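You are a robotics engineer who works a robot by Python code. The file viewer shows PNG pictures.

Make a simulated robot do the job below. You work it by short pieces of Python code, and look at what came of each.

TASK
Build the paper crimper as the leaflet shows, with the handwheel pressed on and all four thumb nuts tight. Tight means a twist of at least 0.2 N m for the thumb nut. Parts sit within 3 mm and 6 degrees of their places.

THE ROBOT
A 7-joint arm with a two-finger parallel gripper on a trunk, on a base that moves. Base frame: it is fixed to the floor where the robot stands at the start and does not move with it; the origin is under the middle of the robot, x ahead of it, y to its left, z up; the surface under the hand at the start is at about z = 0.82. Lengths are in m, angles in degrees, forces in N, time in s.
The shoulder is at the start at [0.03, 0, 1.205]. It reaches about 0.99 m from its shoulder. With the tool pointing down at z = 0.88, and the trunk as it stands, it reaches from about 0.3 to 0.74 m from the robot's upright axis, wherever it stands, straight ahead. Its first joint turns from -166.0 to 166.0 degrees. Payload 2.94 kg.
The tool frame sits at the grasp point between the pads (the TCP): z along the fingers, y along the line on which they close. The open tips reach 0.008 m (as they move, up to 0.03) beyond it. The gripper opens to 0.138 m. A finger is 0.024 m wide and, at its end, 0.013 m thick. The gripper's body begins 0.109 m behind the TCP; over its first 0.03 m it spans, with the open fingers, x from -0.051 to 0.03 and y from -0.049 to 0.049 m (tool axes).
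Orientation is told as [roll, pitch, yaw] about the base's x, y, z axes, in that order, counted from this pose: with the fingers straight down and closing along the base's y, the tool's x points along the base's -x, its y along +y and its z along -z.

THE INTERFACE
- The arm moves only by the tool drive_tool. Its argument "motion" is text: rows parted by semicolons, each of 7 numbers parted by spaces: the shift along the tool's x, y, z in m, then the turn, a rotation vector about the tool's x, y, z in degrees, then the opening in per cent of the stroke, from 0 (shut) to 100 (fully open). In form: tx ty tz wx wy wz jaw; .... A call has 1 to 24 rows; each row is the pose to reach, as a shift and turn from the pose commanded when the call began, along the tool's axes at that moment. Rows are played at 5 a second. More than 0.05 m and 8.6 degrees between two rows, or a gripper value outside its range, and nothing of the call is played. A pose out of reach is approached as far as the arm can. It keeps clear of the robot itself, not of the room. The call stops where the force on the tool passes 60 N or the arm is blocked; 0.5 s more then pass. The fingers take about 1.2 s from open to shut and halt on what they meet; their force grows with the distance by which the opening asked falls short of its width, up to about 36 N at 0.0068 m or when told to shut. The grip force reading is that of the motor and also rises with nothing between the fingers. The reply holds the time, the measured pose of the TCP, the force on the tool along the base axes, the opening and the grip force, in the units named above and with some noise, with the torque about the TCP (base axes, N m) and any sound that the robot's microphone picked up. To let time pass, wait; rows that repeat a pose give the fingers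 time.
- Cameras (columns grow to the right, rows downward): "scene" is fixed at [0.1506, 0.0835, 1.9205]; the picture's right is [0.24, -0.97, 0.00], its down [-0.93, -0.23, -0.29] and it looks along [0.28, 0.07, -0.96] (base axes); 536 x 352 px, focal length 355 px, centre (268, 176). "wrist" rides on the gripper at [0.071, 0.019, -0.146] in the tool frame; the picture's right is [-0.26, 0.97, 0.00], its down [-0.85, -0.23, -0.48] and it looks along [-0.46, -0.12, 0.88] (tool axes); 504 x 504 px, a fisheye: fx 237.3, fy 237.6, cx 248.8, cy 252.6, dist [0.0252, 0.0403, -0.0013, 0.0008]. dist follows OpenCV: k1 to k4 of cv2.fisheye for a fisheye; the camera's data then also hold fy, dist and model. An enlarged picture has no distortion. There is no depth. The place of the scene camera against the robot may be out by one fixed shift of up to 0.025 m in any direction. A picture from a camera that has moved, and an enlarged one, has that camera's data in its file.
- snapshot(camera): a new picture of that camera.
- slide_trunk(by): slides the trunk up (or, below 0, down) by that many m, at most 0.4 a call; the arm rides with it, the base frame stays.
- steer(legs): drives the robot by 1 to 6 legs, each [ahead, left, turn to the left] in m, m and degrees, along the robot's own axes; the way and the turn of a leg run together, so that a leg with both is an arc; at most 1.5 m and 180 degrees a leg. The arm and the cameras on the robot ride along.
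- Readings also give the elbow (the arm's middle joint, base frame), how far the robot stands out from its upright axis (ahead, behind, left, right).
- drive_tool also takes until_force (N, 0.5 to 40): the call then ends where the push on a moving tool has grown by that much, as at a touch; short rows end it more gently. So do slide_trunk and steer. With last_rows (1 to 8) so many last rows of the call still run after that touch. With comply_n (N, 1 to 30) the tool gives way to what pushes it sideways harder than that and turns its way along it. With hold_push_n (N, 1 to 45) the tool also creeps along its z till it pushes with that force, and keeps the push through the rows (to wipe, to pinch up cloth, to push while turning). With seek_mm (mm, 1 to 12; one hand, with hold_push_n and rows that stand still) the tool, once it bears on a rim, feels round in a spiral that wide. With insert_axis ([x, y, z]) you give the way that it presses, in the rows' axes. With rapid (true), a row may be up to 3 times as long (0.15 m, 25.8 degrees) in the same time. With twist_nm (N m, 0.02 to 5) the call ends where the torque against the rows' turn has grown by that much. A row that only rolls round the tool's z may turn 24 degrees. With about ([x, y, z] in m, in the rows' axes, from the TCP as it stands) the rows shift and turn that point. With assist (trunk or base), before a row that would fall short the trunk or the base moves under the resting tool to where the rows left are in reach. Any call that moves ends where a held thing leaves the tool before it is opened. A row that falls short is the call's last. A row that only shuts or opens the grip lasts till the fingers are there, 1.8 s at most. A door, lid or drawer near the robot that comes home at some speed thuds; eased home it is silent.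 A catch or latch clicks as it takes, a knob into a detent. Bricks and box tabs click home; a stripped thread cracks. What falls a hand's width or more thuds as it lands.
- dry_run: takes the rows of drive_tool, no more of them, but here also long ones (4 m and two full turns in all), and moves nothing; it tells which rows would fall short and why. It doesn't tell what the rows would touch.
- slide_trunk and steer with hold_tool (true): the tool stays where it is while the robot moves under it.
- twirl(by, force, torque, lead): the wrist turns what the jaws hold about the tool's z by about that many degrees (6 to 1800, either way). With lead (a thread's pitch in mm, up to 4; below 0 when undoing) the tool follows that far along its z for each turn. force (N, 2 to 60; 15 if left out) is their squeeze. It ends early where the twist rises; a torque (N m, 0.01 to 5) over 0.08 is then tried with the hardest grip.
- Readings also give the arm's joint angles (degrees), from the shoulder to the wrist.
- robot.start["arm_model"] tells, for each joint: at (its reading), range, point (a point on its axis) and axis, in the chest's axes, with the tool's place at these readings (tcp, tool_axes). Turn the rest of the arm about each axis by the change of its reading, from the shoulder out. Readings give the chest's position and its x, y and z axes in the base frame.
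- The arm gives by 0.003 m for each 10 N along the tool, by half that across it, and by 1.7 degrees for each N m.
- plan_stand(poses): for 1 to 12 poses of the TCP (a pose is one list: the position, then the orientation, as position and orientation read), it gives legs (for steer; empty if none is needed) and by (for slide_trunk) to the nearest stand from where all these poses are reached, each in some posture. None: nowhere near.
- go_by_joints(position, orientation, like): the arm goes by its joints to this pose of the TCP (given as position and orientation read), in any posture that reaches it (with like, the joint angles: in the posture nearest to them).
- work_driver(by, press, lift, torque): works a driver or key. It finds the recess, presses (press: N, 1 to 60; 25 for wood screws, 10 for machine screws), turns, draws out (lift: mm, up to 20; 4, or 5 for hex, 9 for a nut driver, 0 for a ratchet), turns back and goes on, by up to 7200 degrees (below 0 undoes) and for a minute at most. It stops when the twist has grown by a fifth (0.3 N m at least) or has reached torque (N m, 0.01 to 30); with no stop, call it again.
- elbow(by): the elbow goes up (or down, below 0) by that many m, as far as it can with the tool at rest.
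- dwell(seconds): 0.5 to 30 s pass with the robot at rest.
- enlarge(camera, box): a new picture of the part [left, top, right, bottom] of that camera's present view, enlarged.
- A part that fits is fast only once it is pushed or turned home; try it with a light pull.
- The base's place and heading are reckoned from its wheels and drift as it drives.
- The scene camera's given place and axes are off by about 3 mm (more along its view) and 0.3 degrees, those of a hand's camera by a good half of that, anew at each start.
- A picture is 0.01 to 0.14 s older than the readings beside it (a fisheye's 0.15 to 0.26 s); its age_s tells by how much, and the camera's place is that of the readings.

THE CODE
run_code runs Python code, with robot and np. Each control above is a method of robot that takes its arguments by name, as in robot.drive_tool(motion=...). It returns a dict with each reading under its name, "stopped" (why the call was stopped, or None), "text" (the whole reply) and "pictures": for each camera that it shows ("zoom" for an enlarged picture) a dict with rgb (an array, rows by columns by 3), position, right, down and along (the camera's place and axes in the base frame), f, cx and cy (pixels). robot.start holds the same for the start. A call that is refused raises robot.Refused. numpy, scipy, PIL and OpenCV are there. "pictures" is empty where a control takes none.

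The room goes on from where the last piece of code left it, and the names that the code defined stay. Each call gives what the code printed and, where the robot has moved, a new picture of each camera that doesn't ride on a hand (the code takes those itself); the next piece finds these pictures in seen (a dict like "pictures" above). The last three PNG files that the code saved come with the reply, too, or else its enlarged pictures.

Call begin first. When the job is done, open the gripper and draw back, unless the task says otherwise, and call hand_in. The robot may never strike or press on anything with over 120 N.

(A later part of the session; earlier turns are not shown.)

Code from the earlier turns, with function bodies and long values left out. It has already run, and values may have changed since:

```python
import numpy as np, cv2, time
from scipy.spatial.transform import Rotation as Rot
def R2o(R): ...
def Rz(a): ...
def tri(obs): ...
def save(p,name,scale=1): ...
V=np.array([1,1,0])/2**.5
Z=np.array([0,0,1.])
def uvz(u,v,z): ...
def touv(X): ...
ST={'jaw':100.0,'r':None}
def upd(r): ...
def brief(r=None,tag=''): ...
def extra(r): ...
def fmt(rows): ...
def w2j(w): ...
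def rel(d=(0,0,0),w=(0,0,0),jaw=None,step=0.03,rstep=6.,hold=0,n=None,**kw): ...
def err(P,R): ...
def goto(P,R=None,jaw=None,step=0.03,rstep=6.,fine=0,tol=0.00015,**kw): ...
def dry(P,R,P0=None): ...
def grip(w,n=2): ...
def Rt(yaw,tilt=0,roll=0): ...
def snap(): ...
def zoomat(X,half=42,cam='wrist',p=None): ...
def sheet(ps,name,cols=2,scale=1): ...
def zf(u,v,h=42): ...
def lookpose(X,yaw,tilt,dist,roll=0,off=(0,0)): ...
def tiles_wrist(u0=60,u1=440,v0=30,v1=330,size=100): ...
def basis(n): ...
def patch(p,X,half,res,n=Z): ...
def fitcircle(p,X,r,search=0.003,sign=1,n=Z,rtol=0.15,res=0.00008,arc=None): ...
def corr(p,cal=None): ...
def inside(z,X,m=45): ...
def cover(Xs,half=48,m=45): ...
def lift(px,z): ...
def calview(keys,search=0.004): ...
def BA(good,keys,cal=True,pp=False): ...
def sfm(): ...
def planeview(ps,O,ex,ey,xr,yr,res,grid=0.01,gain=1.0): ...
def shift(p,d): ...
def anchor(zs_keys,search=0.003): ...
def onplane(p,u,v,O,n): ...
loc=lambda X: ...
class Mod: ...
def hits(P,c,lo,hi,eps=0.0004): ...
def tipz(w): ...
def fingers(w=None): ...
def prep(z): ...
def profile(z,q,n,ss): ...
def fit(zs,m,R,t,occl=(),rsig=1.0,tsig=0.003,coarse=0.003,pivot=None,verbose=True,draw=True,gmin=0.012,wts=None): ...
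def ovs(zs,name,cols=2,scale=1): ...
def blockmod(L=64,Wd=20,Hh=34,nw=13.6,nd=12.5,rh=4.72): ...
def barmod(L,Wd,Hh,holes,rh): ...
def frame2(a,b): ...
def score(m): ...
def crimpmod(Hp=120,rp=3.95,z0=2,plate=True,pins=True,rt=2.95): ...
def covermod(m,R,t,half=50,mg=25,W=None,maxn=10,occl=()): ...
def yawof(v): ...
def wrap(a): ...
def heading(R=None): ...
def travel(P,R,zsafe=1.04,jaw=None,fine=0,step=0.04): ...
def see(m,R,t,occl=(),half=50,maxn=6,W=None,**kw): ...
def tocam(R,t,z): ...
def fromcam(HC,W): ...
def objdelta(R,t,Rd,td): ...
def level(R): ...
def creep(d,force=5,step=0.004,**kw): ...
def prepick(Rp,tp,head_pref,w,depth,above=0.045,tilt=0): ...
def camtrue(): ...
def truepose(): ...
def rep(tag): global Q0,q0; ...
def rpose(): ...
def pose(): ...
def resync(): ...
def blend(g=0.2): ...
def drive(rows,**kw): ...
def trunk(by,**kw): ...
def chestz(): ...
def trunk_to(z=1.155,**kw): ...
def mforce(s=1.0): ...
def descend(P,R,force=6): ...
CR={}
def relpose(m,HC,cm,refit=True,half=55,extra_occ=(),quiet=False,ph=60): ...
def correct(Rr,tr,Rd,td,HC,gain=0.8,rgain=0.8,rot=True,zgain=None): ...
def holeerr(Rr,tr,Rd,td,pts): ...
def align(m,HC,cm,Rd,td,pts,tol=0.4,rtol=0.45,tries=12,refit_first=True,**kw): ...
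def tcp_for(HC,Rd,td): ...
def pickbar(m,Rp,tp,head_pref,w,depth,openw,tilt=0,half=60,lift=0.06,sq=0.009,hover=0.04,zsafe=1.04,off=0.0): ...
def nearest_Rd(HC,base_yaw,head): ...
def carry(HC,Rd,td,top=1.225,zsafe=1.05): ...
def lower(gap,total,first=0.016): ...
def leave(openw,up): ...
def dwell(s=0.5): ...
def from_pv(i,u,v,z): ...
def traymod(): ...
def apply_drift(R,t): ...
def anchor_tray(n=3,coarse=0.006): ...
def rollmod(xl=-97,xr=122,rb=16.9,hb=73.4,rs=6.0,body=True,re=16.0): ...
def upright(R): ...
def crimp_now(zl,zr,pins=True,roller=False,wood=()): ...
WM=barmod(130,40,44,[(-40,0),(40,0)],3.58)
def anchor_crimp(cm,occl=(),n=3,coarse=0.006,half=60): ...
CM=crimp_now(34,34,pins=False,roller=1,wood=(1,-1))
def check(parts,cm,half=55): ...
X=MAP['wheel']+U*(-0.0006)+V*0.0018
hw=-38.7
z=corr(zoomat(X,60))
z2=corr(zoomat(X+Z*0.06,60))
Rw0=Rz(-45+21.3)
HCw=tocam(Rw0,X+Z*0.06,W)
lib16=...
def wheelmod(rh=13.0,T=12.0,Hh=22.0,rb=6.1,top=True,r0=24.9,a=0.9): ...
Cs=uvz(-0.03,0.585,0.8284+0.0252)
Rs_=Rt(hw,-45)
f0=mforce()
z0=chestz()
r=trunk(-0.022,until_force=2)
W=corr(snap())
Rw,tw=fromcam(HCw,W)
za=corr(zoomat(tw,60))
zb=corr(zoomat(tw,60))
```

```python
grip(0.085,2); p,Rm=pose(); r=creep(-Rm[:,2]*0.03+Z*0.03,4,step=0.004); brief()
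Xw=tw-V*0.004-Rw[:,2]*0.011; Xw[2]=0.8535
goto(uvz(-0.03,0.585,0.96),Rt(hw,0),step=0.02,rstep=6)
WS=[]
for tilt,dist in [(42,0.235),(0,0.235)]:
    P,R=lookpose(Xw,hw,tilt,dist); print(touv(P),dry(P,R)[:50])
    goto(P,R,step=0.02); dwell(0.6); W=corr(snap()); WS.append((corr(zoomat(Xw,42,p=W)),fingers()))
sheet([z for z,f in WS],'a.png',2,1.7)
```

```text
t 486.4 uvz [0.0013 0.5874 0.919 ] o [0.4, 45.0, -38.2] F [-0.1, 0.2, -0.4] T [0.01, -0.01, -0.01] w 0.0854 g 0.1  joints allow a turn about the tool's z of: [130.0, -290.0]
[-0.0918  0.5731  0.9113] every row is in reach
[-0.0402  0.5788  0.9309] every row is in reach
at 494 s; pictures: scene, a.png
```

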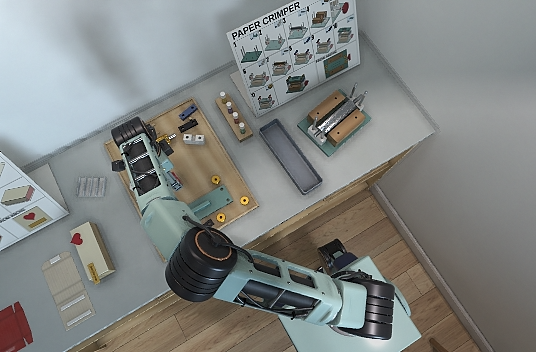

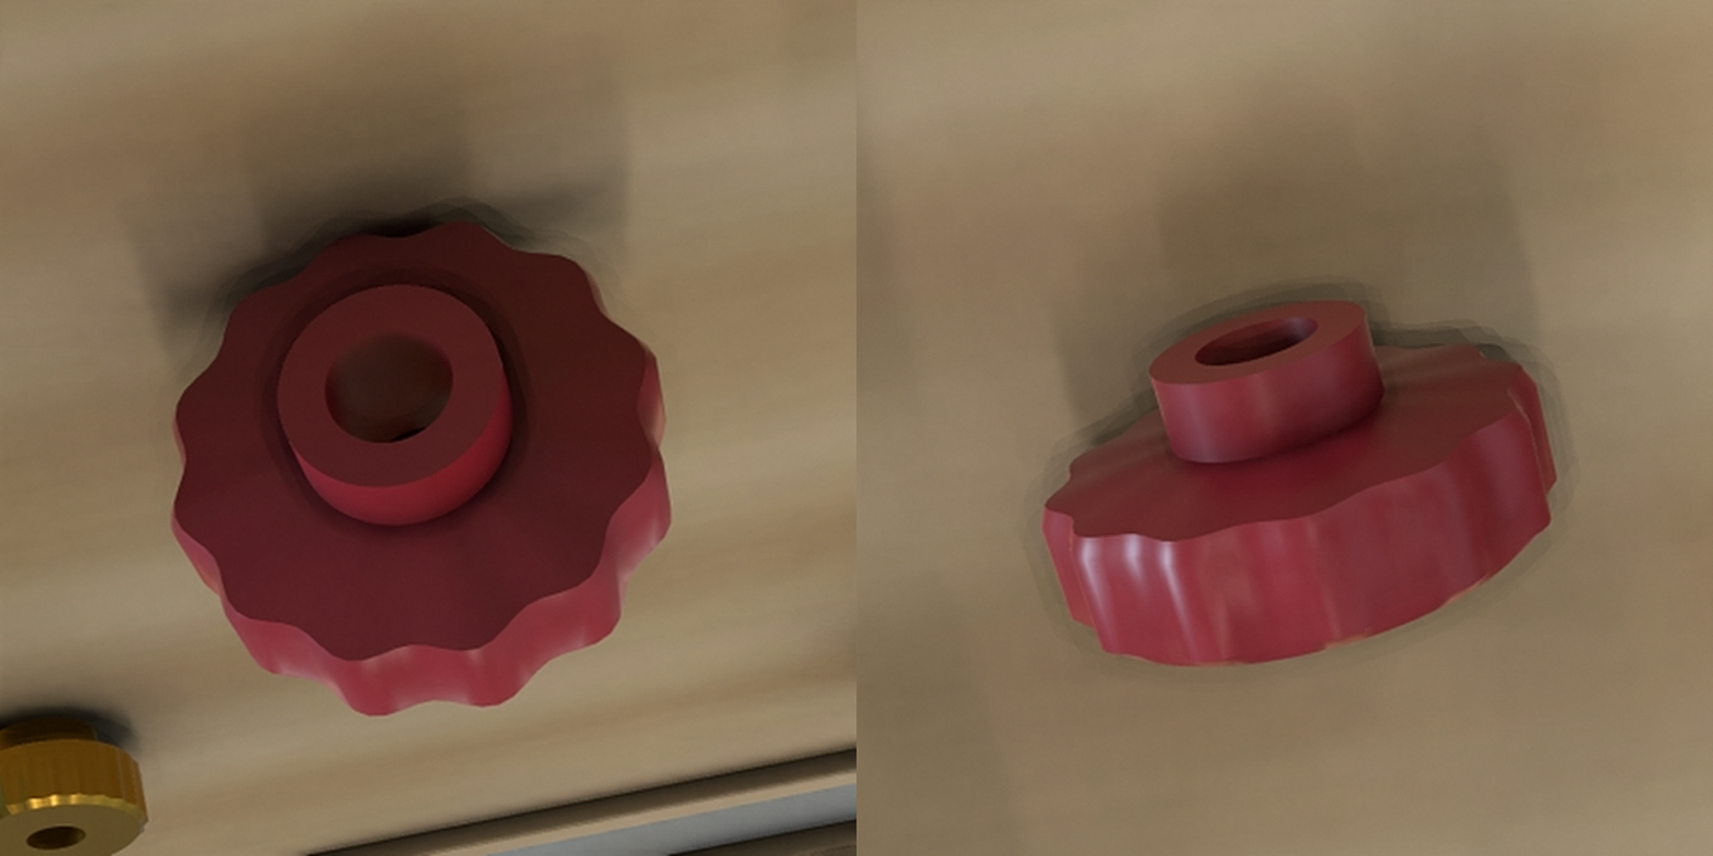

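```python
za,zb=WS[0][0],WS[1][0]
B,e=tri([(za,389/1.7,387/1.7),(zb,(1256-857)/1.7,341/1.7)]); print(touv(B),e)
ax=Rz(hw)[:,0]; ay=Rz(hw)[:,1]
sheet([planeview(za,B,-ay,-Z,(-0.03,0.03),(-0.03,0.03),0.0001,grid=0.005,gain=1.6),planeview(za,B+ax*0.010,-ay,-Z,(-0.03,0.03),(-0.03,0.03),0.0001,grid=0.005,gain=1.6),planeview(zb,B,-ay,ax,(-0.03,0.03),(-0.02,0.04),0.0001,grid=0.005,gain=1.6)],'a.png',3)
```

```text
[-0.0513  0.577   0.8524] [0.7, 0.7]
at 494 s; pictures: a.png
```

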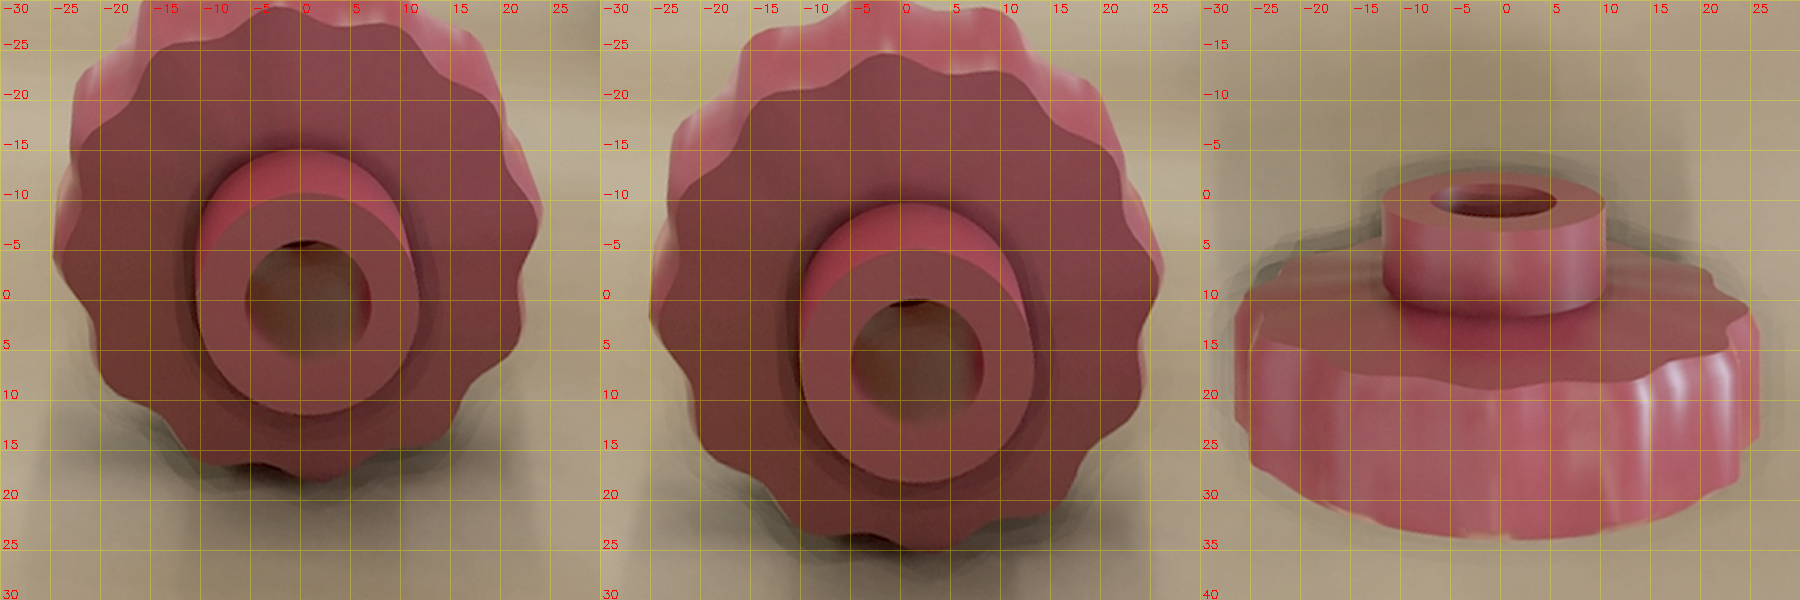

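```python
lib17=r'''
def wheelmod(rh=11.1,T=11.3,Hh=22.0,rb=6.3,r0=24.85,a=0.9,lobes=True):
    m=Mod()
    if lobes:
        ph=np.radians(np.arange(0,361,5)); r=r0+a*np.cos(12*ph); P=np.stack([r*np.cos(ph),r*np.sin(ph),0*r-T+Hh],1)
        for i in range(len(P)-1): m.line(P[i],P[i+1])
    m.circ((0,0,0),(0,0,-1),rh,True); m.circ((0,0,0),(0,0,-1),rb); m.cyl((0,0,0.5),(0,0,8),rh)
    for ang in (10,25,45,65,80):
        x,y=23.7*np.cos(np.radians(ang)),23.7*np.sin(np.radians(ang)); m.occ((-x,-y,Hh-T+0.3),(x,y,Hh))
    for ang in (15,30,45,60,75):
        x,y=rh*np.cos(np.radians(ang)),rh*np.sin(np.radians(ang)); m.occ((-x,-y,0),(x,y,Hh-T))
    return m
'''
open('lib.py','a').write(lib17); exec(lib17)
# wheel frame: origin at bore mouth, z outward (away from the crimper), x at a lobe
Rw=np.stack([-ay,-Z,np.cross(-ay,-Z)],1); print(Rw[:,2]@ax)
Rw=Rw@Rz(-6)
for T in (11,11.5,12,12.5):
  for z,f in WS:
    R_,t_,i=fit([z],wheelmod(T=T),Rw,B,[f],rsig=(2,2,3),tsig=0.002,draw=False,verbose=False); print(T,i['inl'],i['n'],touv(t_),touv(R_[:,2]),i['dr'].round(1))
res=[fit([z],wheelmod(T=11.5),Rw,B,[f],rsig=(2,2,3),tsig=0.002) for z,f in WS]; ovs([za,zb],'a.png')
```

```text
1.0000000000000002
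11 173 278 [-0.0512  0.5762  0.8521] [0.9943 0.1063 0.    ] [-0.   0.2  0.3]
11 165 257 [-0.0514  0.5777  0.8523] [0.9945 0.1049 0.0005] [-0.   0.3  0.3]
11.5 159 278 [-0.0514  0.5762  0.8522] [0.994  0.1085 0.0105] [ 0.6  0.1 -0. ]
11.5 150 257 [-0.0512  0.5775  0.8512] [0.9939 0.1091 0.0181] [ 1.   0.1 -0.1]
12 157 278 [-0.0514  0.5762  0.8523] [0.9942 0.1058 0.0206] [1.2 0.3 0.1]
12 193 257 [-0.0511  0.5776  0.8515] [0.9945 0.1051 0.0023] [0.1 0.3 0.1]
12.5 138 278 [-0.051   0.5762  0.8521] [0.9935 0.1095 0.0309] [1.8 0.2 0.1]
12.5 190 257 [-0.0513  0.5777  0.8525] [ 0.9943  0.1057 -0.0111] [-0.7  0.2  0.1]
fit n 278 inl 159 rms 0.067 dt [0.8  1.53 1.53] dr [ 0.59  0.13 -0.03] sd [0.81 0.67 0.58 0.71 0.69 0.63]
fit n 257 inl 150 rms 0.084 dt [-0.62  1.15  0.13] dr [ 1.03  0.14 -0.06] sd [0.9  0.78 0.32 0.25 0.31 1.31]
at 494 s; pictures: a.png
```

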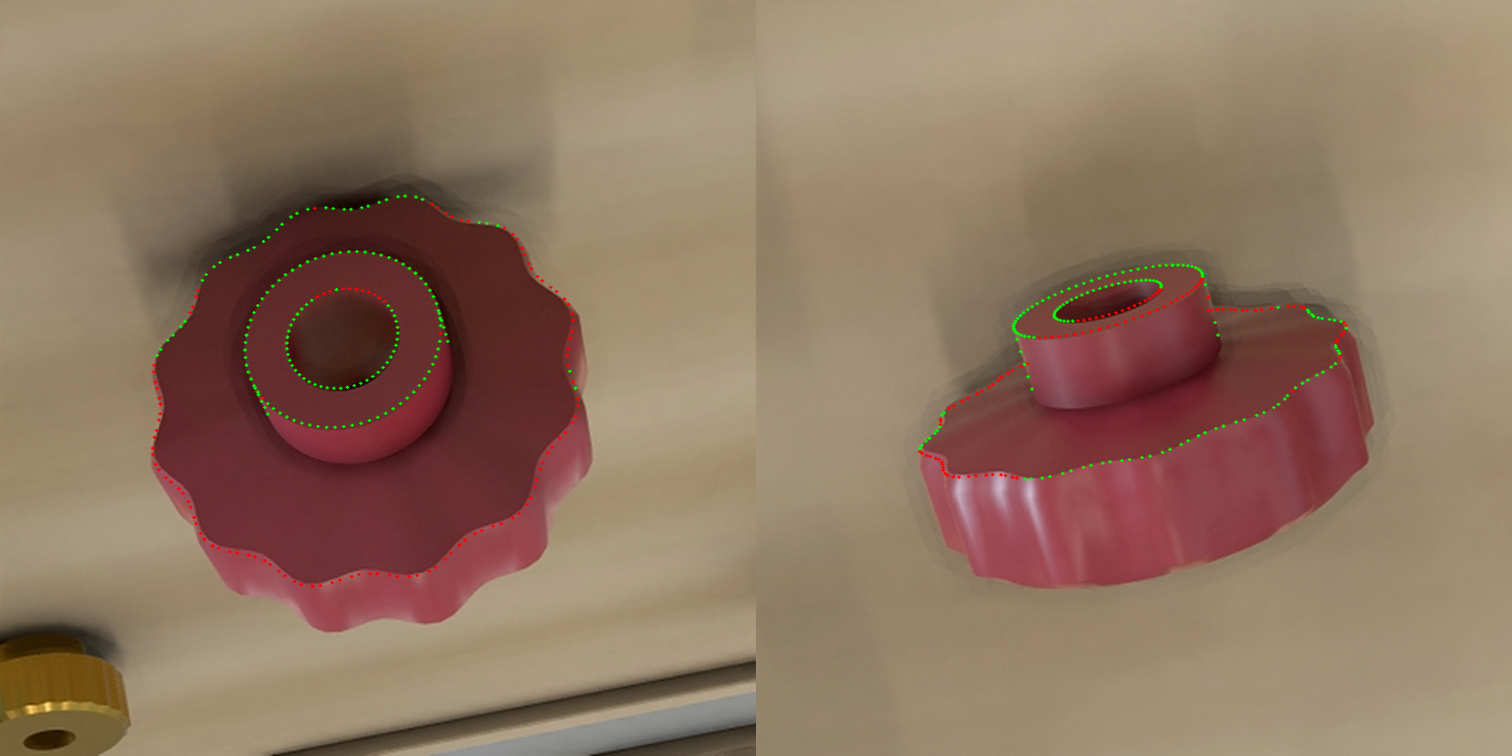

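```python
Rw,Bw=res[0][0],(res[0][1]+res[1][1])/2
zz=Rw[:,2].copy(); zz[2]=0; zz/=np.linalg.norm(zz); yy=np.cross(zz,Rw[:,0]); yy/=np.linalg.norm(yy); Rw=np.stack([np.cross(yy,zz),yy,zz],1)
def sc(**k):
    o=[fit([z],wheelmod(**k),Rw,r_[1],[f],rsig=(0.3,0.3,2),tsig=0.002,coarse=0.0008,draw=False,verbose=False) for (z,f),r_ in zip(WS,res)]
    return sum(x[2]['inl']*(1-x[2]['rms']*3) for x in o),o
best=dict(T=12,r0=24.6,a=0.9,rh=11.0,rb=6.25)
for rnd in range(2):
    for k,vals in dict(r0=(24,24.2,24.4,24.6,24.8),a=(0.6,0.75,0.9,1.05),T=(11.5,11.75,12,12.25,12.5),rb=(6.1,6.2,6.3,6.4),rh=(10.9,11,11.1)).items():
        s=[sc(**{**best,k:v})[0] for v in vals]; best[k]=vals[int(np.argmax(s))]; print(k,np.round(s),best[k])
s,o=sc(**best)
for x in o: print(x[2]['inl'],x[2]['n'],touv(x[1]),touv(x[0][:,2]))
```

```text
r0 [417. 397. 343. 287. 223.] 24
a [306. 346. 417. 441.] 1.05
T [296. 380. 441. 348. 306.] 12
rb [410. 437. 439. 418.] 6.3
rh [416. 439. 410.] 11
r0 [439. 418. 362. 332. 290.] 24
a [302. 346. 412. 439.] 1.05
T [299. 381. 439. 344. 301.] 12
rb [410. 437. 439. 418.] 6.3
rh [416. 439. 410.] 11
260 278 [-0.0529  0.5762  0.8531] [ 0.9942  0.1071 -0.0006]
254 257 [-0.0517  0.5777  0.8537] [ 0.9944  0.1061 -0.0006]
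at 494 s; pictures: none, as the robot has not moved
```

```python
WHM=wheelmod(T=12,r0=24,a=1.0,rh=11,rb=6.27)
Bw=(o[0][1]+o[1][1])/2; Rw=o[1][0]; ax=Rw[:,2]; Rg=Rt(yawof(ax)); Pg=Bw+ax*0.016+Z*0.013
goto(Pg+Z*0.05,Rg,jaw=w2j(0.066)); dwell()
R_,t_,zs,i=see(WHM,Rw,Bw,rsig=(0.5,0.5,3),tsig=0.002,half=42); print(touv(t_-Bw)*1e3)
descend(Pg,Rg,3); brief()
drive([[0,0,0,0,0,0,w2j(w)] for w in (0.060,0.055,0.050,0.045,0.0)]+[[0,0,0,0,0,0,0]]*2); dwell(); brief(tag='gripped')
r=creep(Z*0.01,10,step=0.003); rel(Z*0.05); dwell(); brief()
W=corr(snap()); z=corr(zoomat(Bw+ax*0.008+Z*0.06,48,p=W))
c=[fit([z],WHM,Rw@Rz(a),Bw+Z*0.06,[fingers()],rsig=(2,2,3),coarse=0.004,draw=False,verbose=False) for a in (-12,-6,0,6,12)]; print([x[2]['inl'] for x in c])
R_,t_,i=max(c,key=lambda x:x[2]['inl']); R_,t_,i=fit([z],WHM,R_,t_,[fingers()],rsig=(2,2,3),coarse=0); HC=tocam(R_,t_,W)
p,Rm=pose(); print('in tool',Rm.T@(t_-p),Rm.T@R_[:,2]); ovs([z],'a.png',1,1.3)
```

```text
fit n 256 inl 252 rms 0.038 dt [ 0.07 -0.81  1.15] dr [0.01 0.09 0.  ] sd [0.51 0.42 0.18 0.14 0.19 0.7 ]
[1.1417 0.1349 0.8049]
 t 497.2 uvz [-0.0372  0.5777  0.8663] o [0.0, 0.0, -39.1] F [-0.8, -0.6, -0.7] T [-0.01, -0.02, 0.0] w 0.0662 g 0.0  joints allow a turn about the tool's z of: [100.0, -310.0]
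gripped t 500.1 uvz [-0.0372  0.5777  0.866 ] o [0.0, 0.0, -39.1] F [-0.18, -0.28, -0.2] T [-0.01, 0.03, -0.01] w 0.0509 g 35.2  
 t 502.6 uvz [-0.0363  0.579   0.925 ] o [-0.3, 0.2, -39.1] F [-0.07, -0.29, -0.29] T [0.0, 0.0, -0.01] w 0.0509 g 35.0  
[160, 249, 251, 250, 154]
fit n 255 inl 251 rms 0.033 dt [-0.   -0.02 -0.01] dr [ 0.    0.   -0.01] sd [0.48 0.4  0.2  0.13 0.19 0.52]
in tool [0.0167 0.0003 0.0119] [-1.      0.0009  0.0056]
at 503 s; pictures: scene, a.png
```

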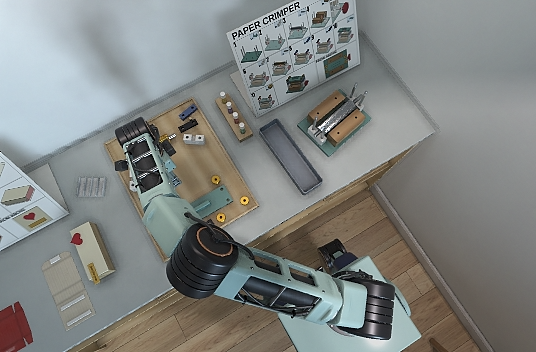

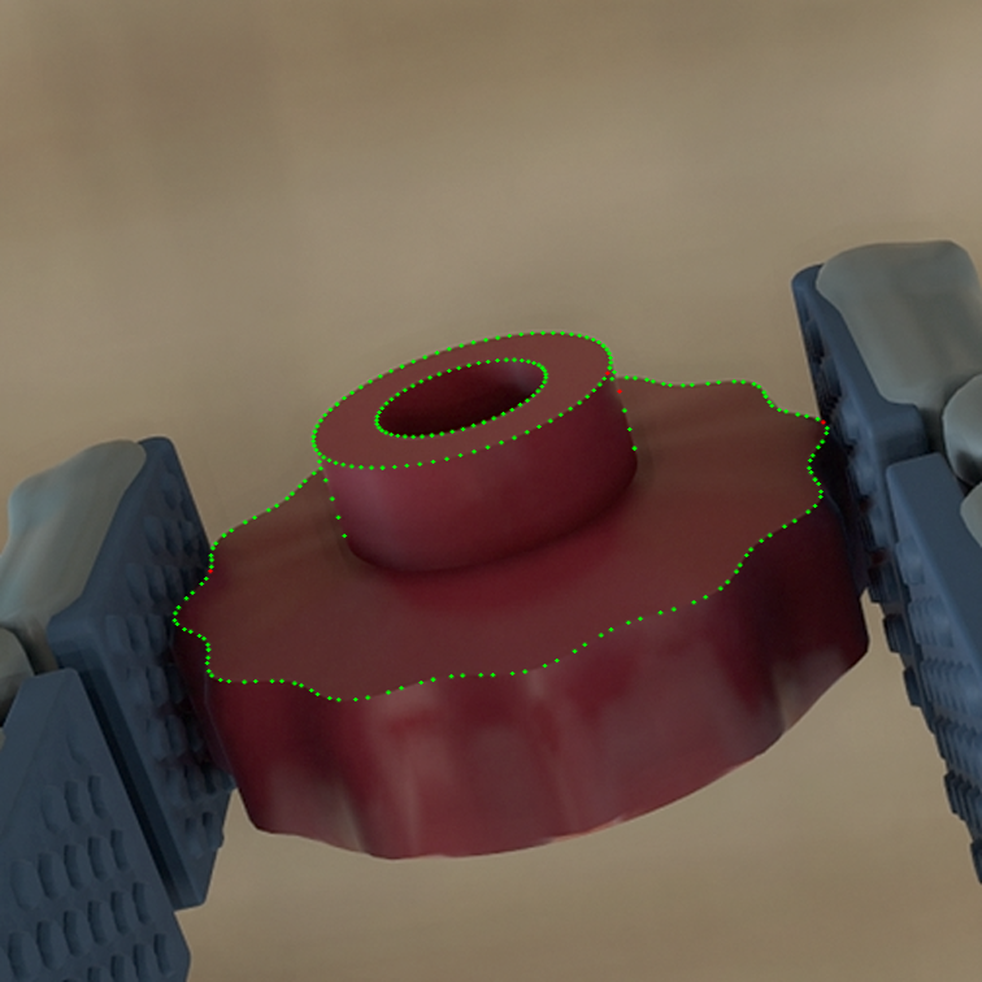

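```python
W=corr(snap()); Rp,tp=fromcam(HC,W); p,Rm=pose()
Rloc=Rz(heading(Rm)).T@Rp   # wheel axes in a frame whose x is the heading
v=Rloc[:,2]; fixr=Rot.from_rotvec(np.cross(v,[1,0,0])).as_matrix(); Rd=fixr@Rloc
td=np.array([0.1214+0.010,0,0.0268])
P,R=tcp_for(HC,CR['R']@Rd,CR['R']@td+CR['t']); print(touv(P),R2o(R),dry(P,R),dry(P+Z*0.15,R))
goto(pose()[0]+Z*0.08); trunk_to(1.17)
travel(P+Z*0.13,R,zsafe=1.03); dwell(); brief(); print(ST['r']['joint angles'])
r=creep(P+Z*0.03-pose()[0],5,step=0.006); brief(); assert not r['stopped']
Rr,tr,HC=relpose(WHM,HC,CM,ph=48); print(tr*1e3,Rr[:,2])
ovs(CR['zs'],'a.png',3,0.7); save(snap(),'b.png',1.5)
```

```text
[0.6472 0.5177 0.8744] [ -0.0336  -0.3236 -34.5835] every row is in reach every row is in reach
 t 510.0 uvz [0.648  0.5185 1.0013] o [0.2, -0.6, -34.4] F [-0.05, 0.21, -0.25] T [0.0, -0.02, -0.01] w 0.0509 g 35.4  
[25.2, 62.8, -44.4, 49.1, 39.2, 79.0, 21.1]
 t 514.5 uvz [0.6461 0.5188 0.9043] o [0.2, -0.6, -34.4] F [-0.7, 0.1, 0.3] T [0.0, -0.03, 0.01] w 0.0509 g 34.6  joints allow a turn about the tool's z of: [160.0, -220.0]
fit n 254 inl 248 rms 0.035 dt [0.03 0.2  0.01] dr [-0.01  0.01 -0.03] sd [0.34 0.27 0.19 0.13 0.15 0.45]
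fit n 158 inl 128 rms 0.059 dt [-0.93 -0.26  0.72] dr [ 0.01 -0.02 -0.03] sd [0.09 0.07 0.1  0.06 0.1  0.47]
[130.9723  -0.0795  55.7262] [1.     0.0044 0.0057]
at 514 s; pictures: scene, a.png, b.png
```

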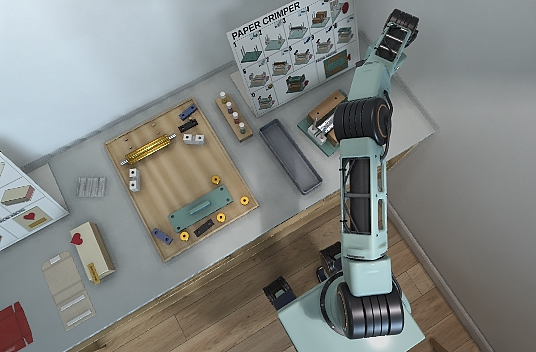

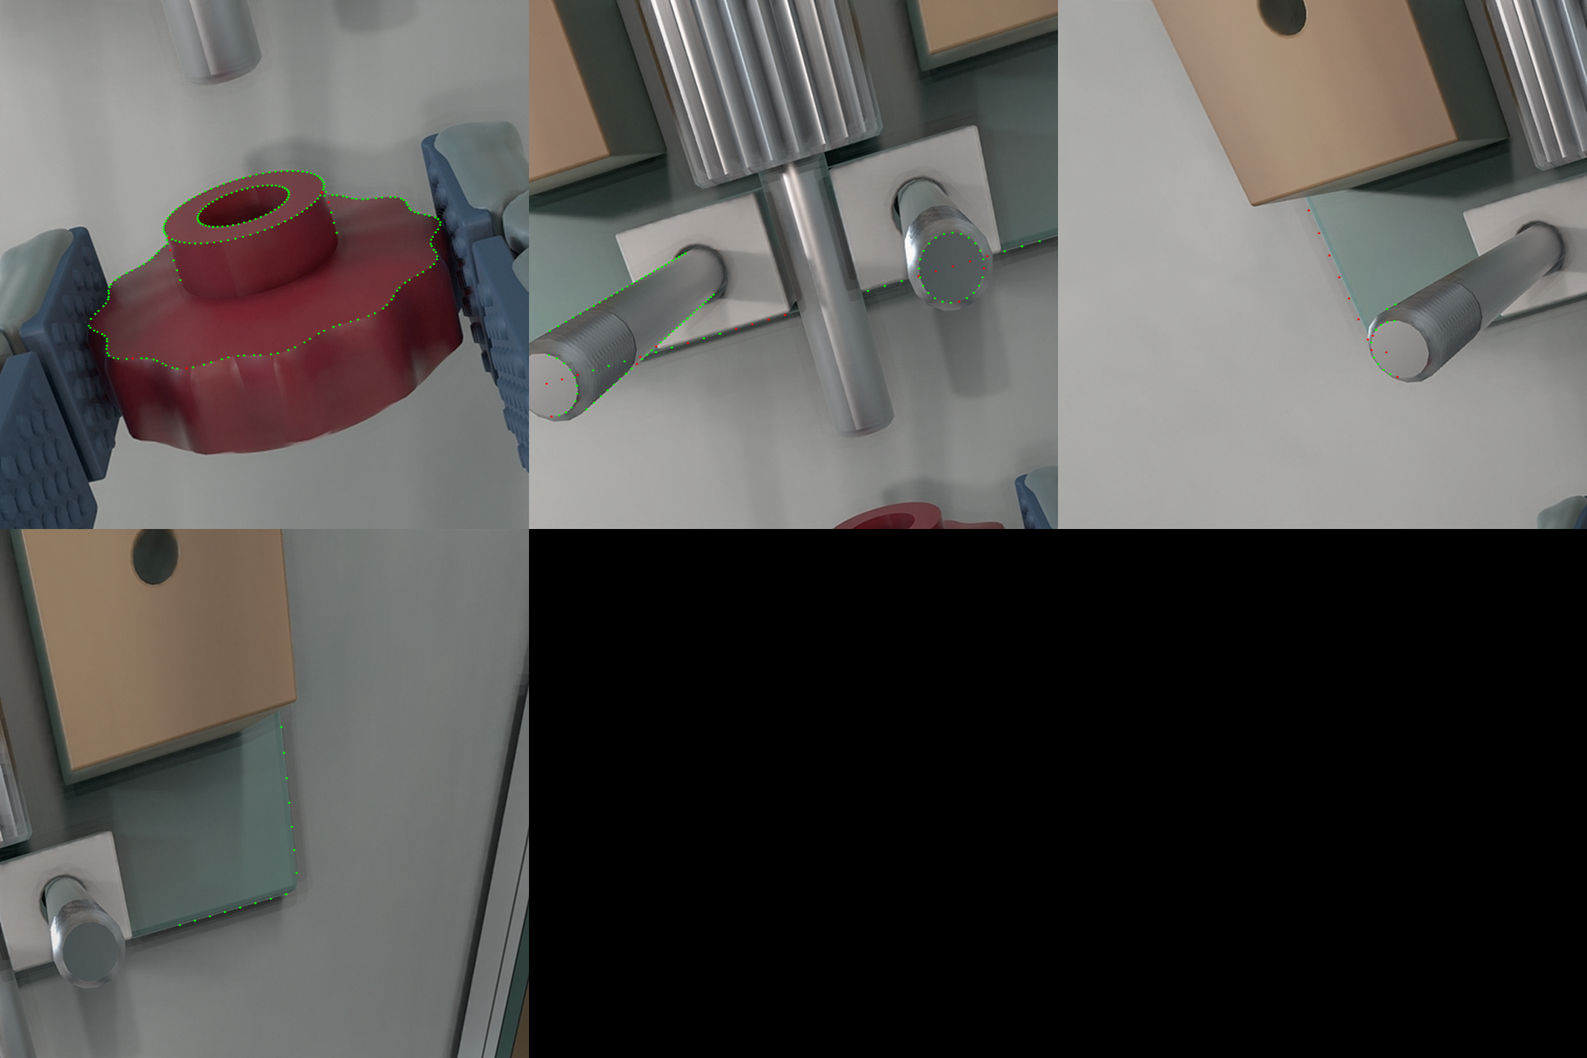

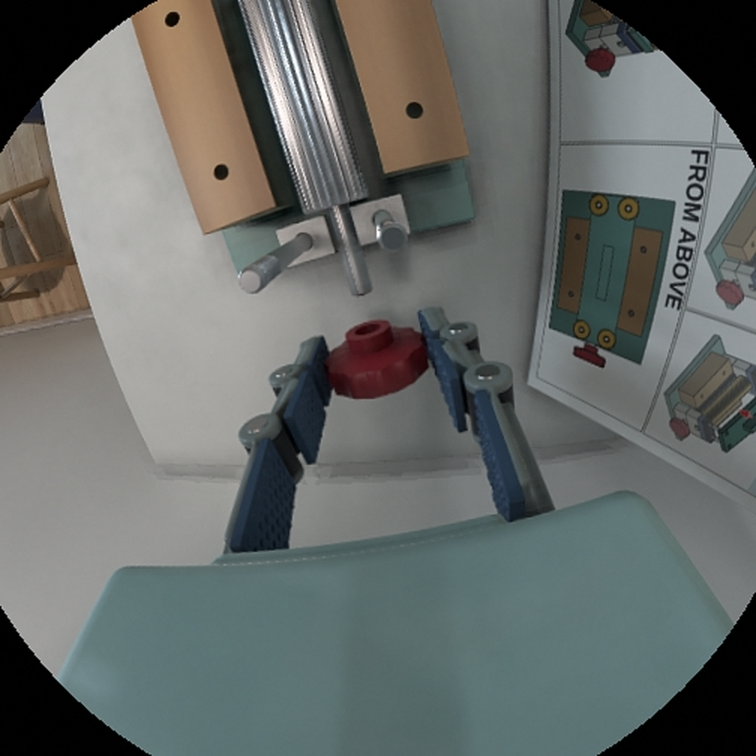

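```python
lib18=r'''
def shaftmod():
    m=Mod(); m.cyl((75,0,0),(120.5,0,0),6.0); m.circ((122,0,0),(1,0,0),5.1,True); m.circ((73.4,0,0),(1,0,0),16.0,True); m.cyl((20,0,0),(70,0,0),16.9)
    m.occ((-73.7,-14,-14),(73.7,14,14)); m.occ((0,-4.2,-4.2),(121.2,4.2,4.2)); return m
POSTS=Mod()
for x in (-85,85):
    for y in (-20,20): POSTS.occ((x-4.5,y-4.5,0),(x+4.5,y+4.5,120))
def wheelview(HC,refit=False,quiet=True,wood=True):
    W=corr(snap()); Rp,tp=fromcam(HC,W); zs=[]
    if refit:
        Rp,tp,z,i=see(WHM,Rp,tp,rsig=0.7,tsig=0.0007,half=48,W=W,coarse=0.002,verbose=not quiet,occl=[(POSTS,CR['R'],CR['t'])]); HC=tocam(Rp,tp,W); zs+=z
    oc=[(WHM,Rp,tp)]
    Rc,tc,z,i=see(CM,CR['R'],CR['t'],occl=oc,rsig=0.1,half=55,W=W,maxn=3,verbose=not quiet); zs+=z; zl=[0.0]; wl=[0.5]
    if wood:
        for s in (1,-1):
            t0=Rc@np.array([-0.0003,s*0.046+0.0004,0.0433])+tc
            R_,t_,z,j=see(WM,Rc,t0,occl=oc+[(POSTS,Rc,tc)],rsig=(0.05,0.05,0.5),tsig=0.002,half=70,W=W,maxn=2,coarse=0.0015,verbose=not quiet); zs+=z
            zl.append((t_-t0)[2]); wl.append(1.0)
    dz=np.average(zl,weights=wl); t0=Rc@np.array([CR.get('rx',-0.0006),0,0.0268+dz])+tc
    Rs,ts,z,j=see(shaftmod(),Rc,t0,occl=oc+[(POSTS,Rc,tc)],rsig=(0.01,0.02,0.4),tsig=(0.002,0.001,0.00002),half=45,W=W,maxn=2,coarse=0,verbose=not quiet); zs+=z
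    E=ts+Rs[:,0]*0.122; e=Rs.T@(tp-E)*1e3; a=Rs.T@Rp[:,2]; CR['zs']=zs; CR['last']=(Rc,tc,i)
    print('mouth-end',e.round(2),'axis',np.degrees([a[1],a[2]]).round(2),'z cues',(np.array(zl)*1e3).round(2),'roller',(Rc.T@(ts-tc)*1e3).round(2),'base',(CR['R'].T@(tc-CR['t'])*1e3).round(1),'inl',i['inl'],j['inl'],j['n'])
    return e,a,HC
'''
open('lib.py','a').write(lib18); exec(lib18)
ex,ey=CR['R'][:,0],CR['R'][:,1]
r=creep(-Z*0.029-ex*0.004,4,step=0.004); brief(); assert not r['stopped']
dwell(); e,a,HC=wheelview(HC,True,False)
ovs(CR['zs'],'a.png',4,0.55)
```

```text
t 516.5 uvz [0.6417 0.5191 0.8743] o [0.1, -0.5, -34.4] F [-1.2, -0.4, -0.3] T [-0.03, 0.04, -0.02] w 0.0509 g 35.3  joints allow a turn about the tool's z of: [160.0, -220.0]
fit n 252 inl 245 rms 0.033 dt [-0.01  0.04  0.01] dr [-0.02 -0.   -0.01] sd [0.4  0.3  0.19 0.12 0.14 0.41]
fit n 173 inl 147 rms 0.058 dt [ 1.04 -0.46  1.3 ] dr [-0.02  0.02 -0.  ] sd [0.08 0.07 0.08 0.06 0.1  0.27]
fit n 123 inl 112 rms 0.056 dt [-0.36 -0.33 -0.19] dr [ 0.    0.   -0.15] sd [0.05 0.05 0.15 0.08 0.11 0.46]
fit n 137 inl 122 rms 0.069 dt [-0.62 -0.74 -1.18] dr [ 0.   -0.   -0.04] sd [0.05 0.05 0.15 0.14 0.14 0.41]
fit n 180 inl 128 rms 0.076 dt [-0.05 -0.43  0.  ] dr [-0.   -0.   -0.22] sd [0.01 0.02 0.11 0.08 0.07 0.02]
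mouth-end [ 5.35  0.94 -0.08] axis [0.46 0.35] z cues [ 0.   -0.2  -1.16] roller [-0.66 -0.13 26.26] base [ 1.  -0.5  1.3] inl 147 128 180
at 517 s; pictures: scene, a.png
```

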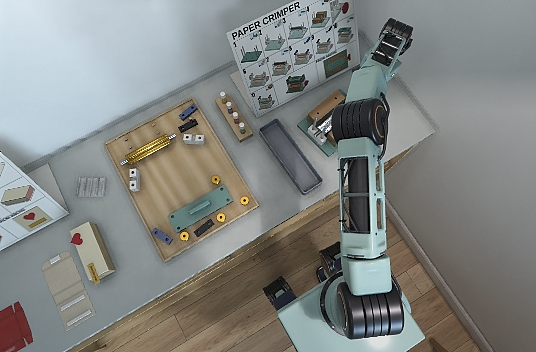

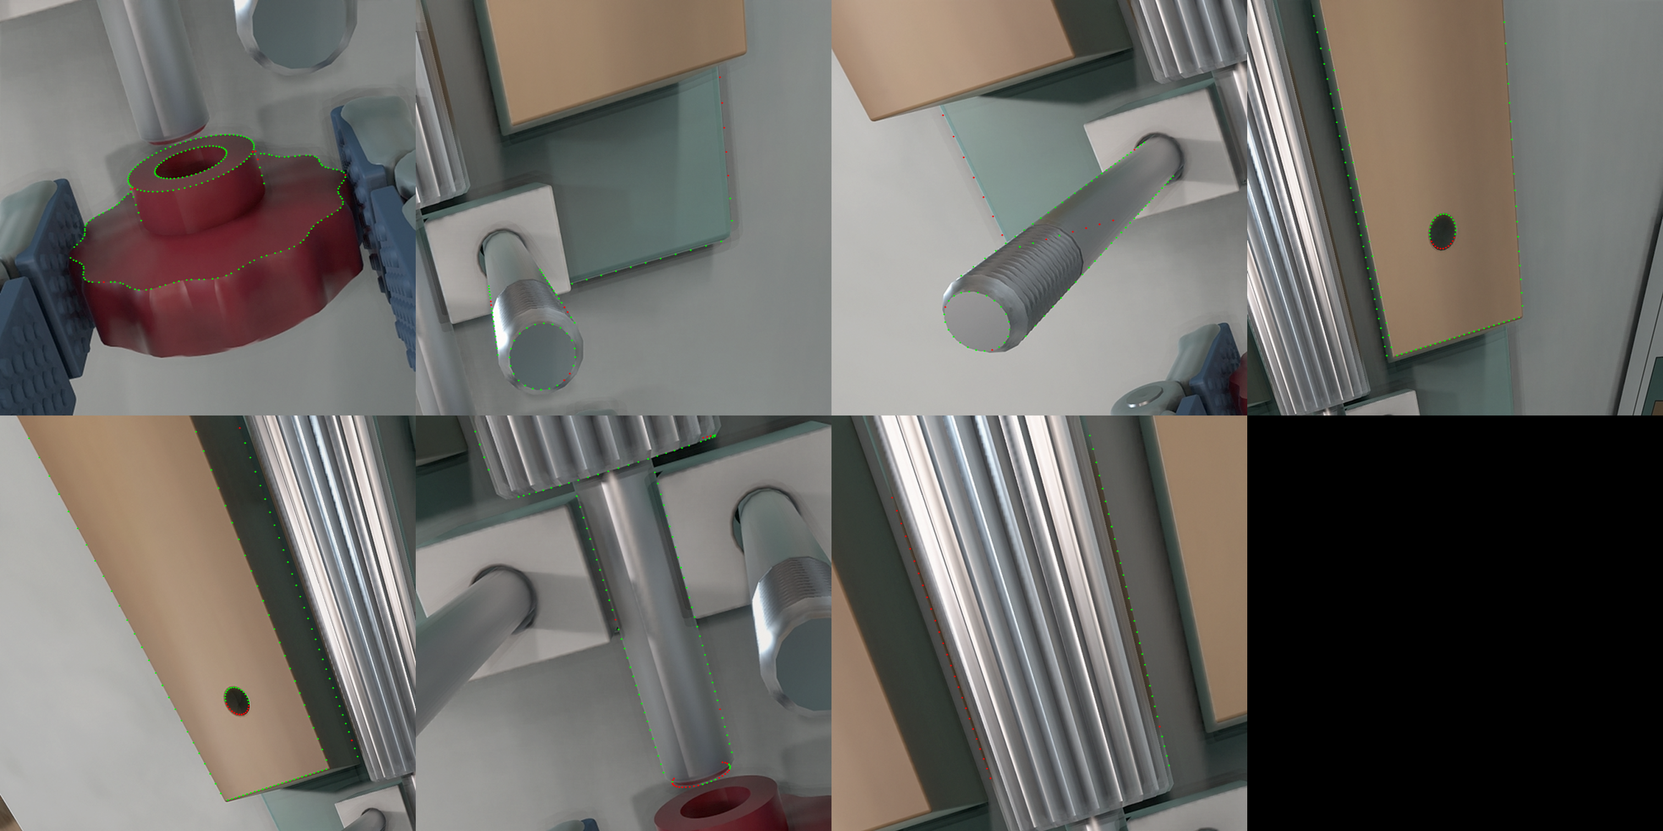

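```python
Rc=CR['R']
for k in range(10):
    d=np.array([2.0,0,0.0])-e
    if abs(d[1])<0.35 and abs(d[2])<0.4 and abs(d[0])<1.0: break
    rel(Rc@(d*1e-3*(0.9 if np.linalg.norm(d)>1.5 else 0.75)),hold=1); dwell(); e,a,HC=wheelview(HC,wood=False)
f0=mforce(2)
r=creep(-ex*0.008,3,step=0.001); brief(); print('force',Rc.T@(mforce()-f0))
e,a,HC=wheelview(HC,True,wood=False)
save(zoomat(fromcam(HC,corr(snap()))[1]-ex*0.01,55),'a.png',1.8)
```

```text
mouth-end [ 2.47 -0.46 -0.04] axis [ 0.37 -0.03] z cues [0.] roller [-0.7   0.02 26.8 ] base [1.  0.7 1.9] inl 159 143 178
mouth-end [ 2.42 -0.39 -1.11] axis [0.39 0.01] z cues [0.] roller [-0.63  0.01 26.8 ] base [1.2 0.1 0.4] inl 157 139 178
mouth-end [ 3.17  0.35 -0.21] axis [0.38 0.04] z cues [0.] roller [-0.63 -0.23 26.8 ] base [1.4 0.9 1.3] inl 150 139 178
mouth-end [ 1.65  0.37 -0.21] axis [0.41 0.08] z cues [0.] roller [-0.62 -0.1  26.8 ] base [0.6 0.1 0.3] inl 164 126 176
mouth-end [ 2.48 -0.33  0.56] axis [0.39 0.04] z cues [0.] roller [-0.65 -0.25 26.8 ] base [ 0.5 -0.1  1.9] inl 153 143 178
mouth-end [ 0.97 -0.35  0.38] axis [ 0.4  -0.03] z cues [0.] roller [-0.7  -0.18 26.8 ] base [1.7 0.4 0.5] inl 161 134 176
mouth-end [ 2.47 -0.31  0.14] axis [0.39 0.02] z cues [0.] roller [-0.65 -0.09 26.8 ] base [-0.7  0.2  1.9] inl 162 143 178
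 t 528.1 uvz [0.6301 0.5148 0.8756] o [-0.2, -0.2, -34.4] F [0.3, 0.1, -0.5] T [-0.01, 0.01, 0.0] w 0.0509 g 34.8  joints allow a turn about the tool's z of: [160.0, -220.0]
force [-0.0212  0.119  -0.33  ]
mouth-end [-5.44  0.42  0.55] axis [0.3  0.04] z cues [0.] roller [-0.85  0.04 26.8 ] base [1.4 0.2 0.8] inl 156 96 138
at 529 s; pictures: scene, a.png
```

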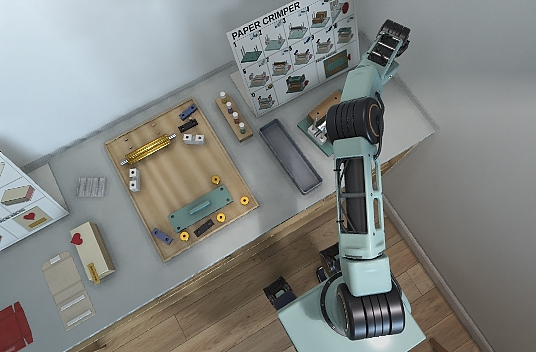

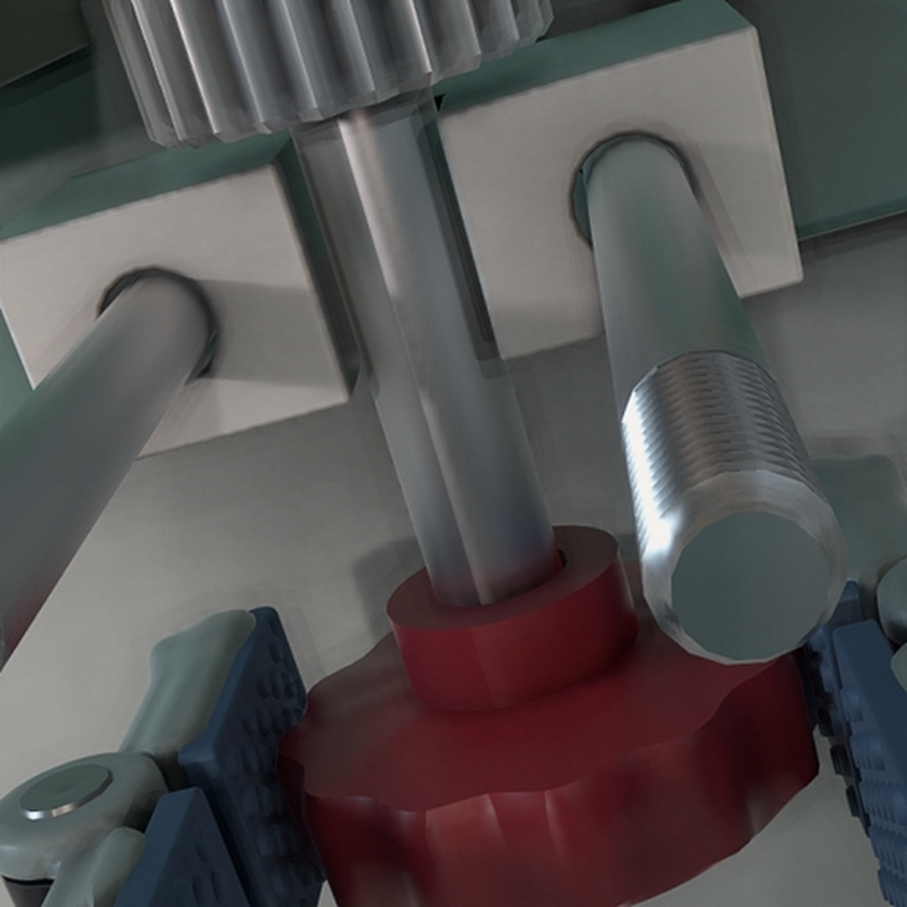

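```python
r=creep(-ex*0.016,5,step=0.001); brief(); print('force',Rc.T@(mforce()-f0))
CR['rx']=-0.0015
e,a,HC=wheelview(HC,True,wood=False)
save(zoomat(fromcam(HC,corr(snap()))[1]-ex*0.01,55),'a.png',1.8)
```

```text
t 532.7 uvz [0.6137 0.5133 0.8753] o [-0.2, -0.2, -34.4] F [0.6, -0.2, 0.4] T [-0.01, 0.01, 0.0] w 0.0509 g 35.8  joints allow a turn about the tool's z of: [160.0, -230.0]
force [-0.1909 -0.4106  0.05  ]
mouth-end [-20.14   0.23   0.22] axis [0.2  0.03] z cues [0.] roller [-1.91  0.14 26.8 ] base [0.  0.4 1. ] inl 158 77 120
at 534 s; pictures: scene, a.png
```

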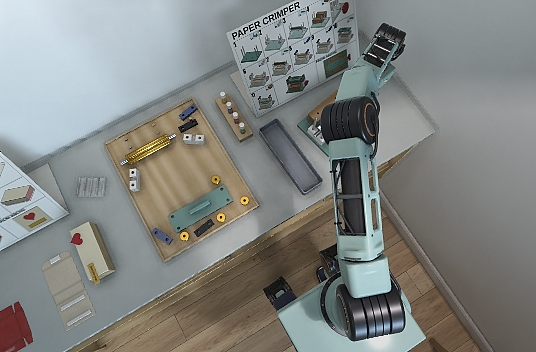

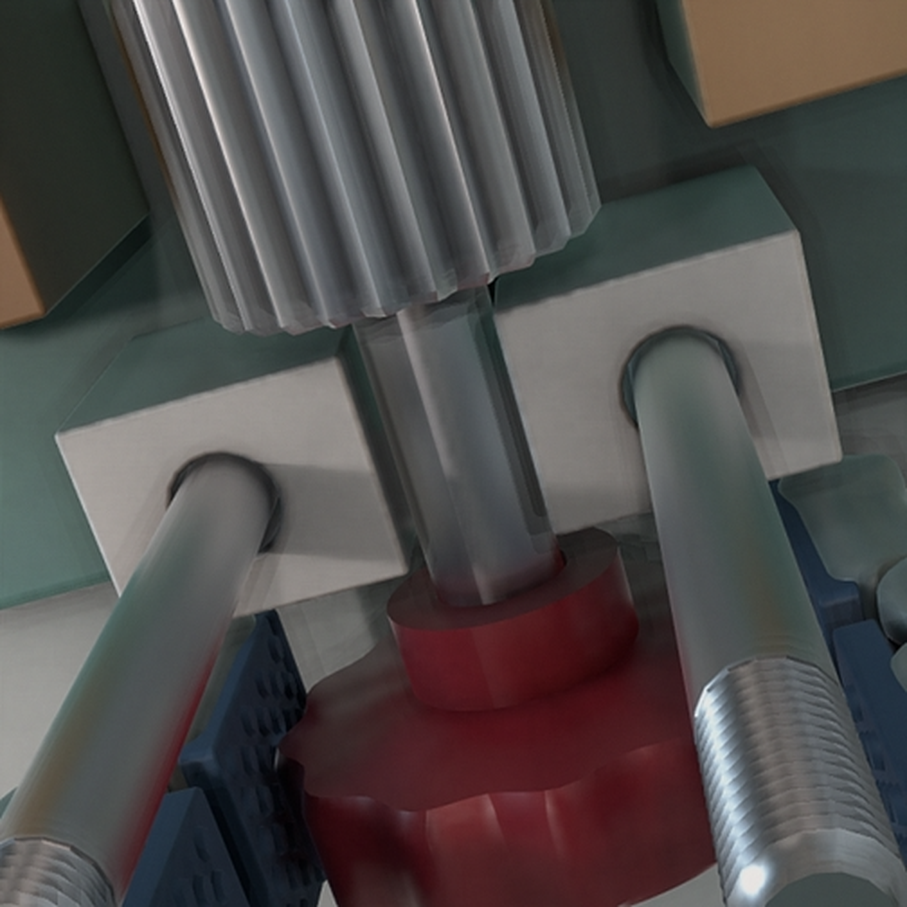

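```python
r=creep(-ex*0.004,12,step=0.0005); brief(); print('force',Rc.T@(mforce()-f0)); brief()
CR['rx']=-0.002
e,a,HC=wheelview(HC,True,wood=False)
```

```text
t 535.8 uvz [0.6148 0.5111 0.8748] o [-0.1, -0.5, -34.7] F [6.5, -3.3, -1.2] T [-0.01, -0.05, -0.13] w 0.0509 g 34.9  joints allow a turn about the tool's z of: [160.0, -230.0] | heard: snap
force [ 7.5215  1.012  -1.67  ]
 t 536.8 uvz [0.6147 0.5115 0.8746] o [-0.1, -0.5, -34.6] F [6.77, -3.53, -1.77] T [0.0, -0.02, -0.17] w 0.0509 g 35.4  
mouth-end [-19.73  -0.34   0.8 ] axis [0.06 0.2 ] z cues [0.] roller [-3.27  0.1  26.8 ] base [1.6 0.2 0.7] inl 162 60 122
at 537 s; pictures: scene, 1494_zoom.png, 1495_zoom.png, 1496_zoom.png
```

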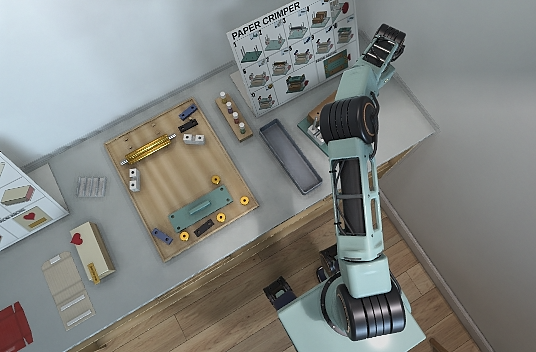

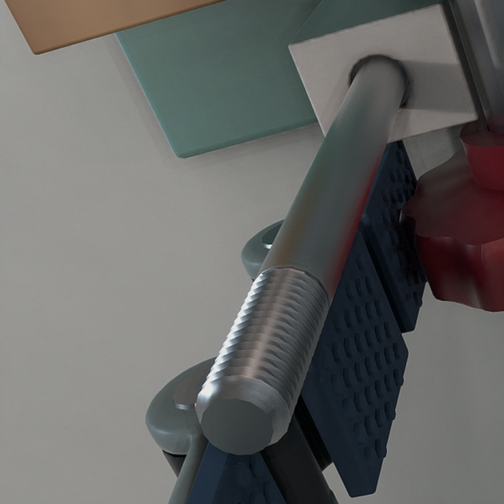

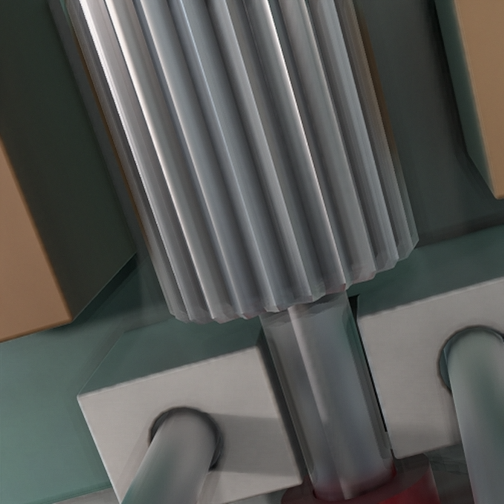

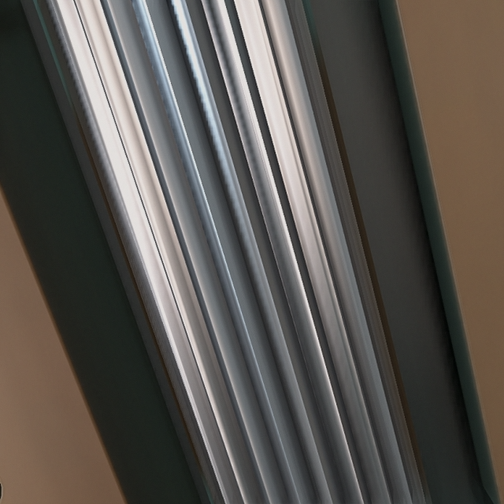

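```python
r=creep(ex*0.004,12,step=0.0005); brief(); print('force',Rc.T@(mforce()-f0))
CR['rx']=-0.0003
e,a,HC=wheelview(HC,True,wood=False)
r=creep(ex*0.004,3.5,step=0.0005); brief(); print('force',Rc.T@(mforce()-f0))
CR['rx']=0.0018
e,a,HC=wheelview(HC,True,wood=False)
save(zoomat(fromcam(HC,corr(snap()))[1]-ex*0.01,55),'a.png',1.5)
```

```text
t 538.6 uvz [0.6154 0.5124 0.8756] o [-0.2, -0.3, -34.5] F [0.4, 0.3, 2.5] T [-0.07, -0.02, -0.09] w 0.0509 g 34.8  joints allow a turn about the tool's z of: [160.0, -230.0]
force [0.6615 0.6616 2.39  ]
mouth-end [-22.4    0.18   0.61] axis [-0.02  0.09] z cues [0.] roller [ 0.22 -0.3  26.8 ] base [1.6 1.  1.2] inl 176 62 116
 t 541.5 uvz [0.6191 0.513  0.8743] o [-0.2, -0.3, -34.5] F [-0.7, 0.5, -0.1] T [-0.03, -0.01, -0.08] w 0.0509 g 35.0  joints allow a turn about the tool's z of: [160.0, -230.0]
force [-0.8717  0.6141 -0.19  ]
mouth-end [-19.72   0.09   0.59] axis [-0.08  0.04] z cues [0.] roller [ 1.06 -1.05 26.8 ] base [ 0.9 -0.3  1.1] inl 170 97 122
at 542 s; pictures: scene, a.png
```

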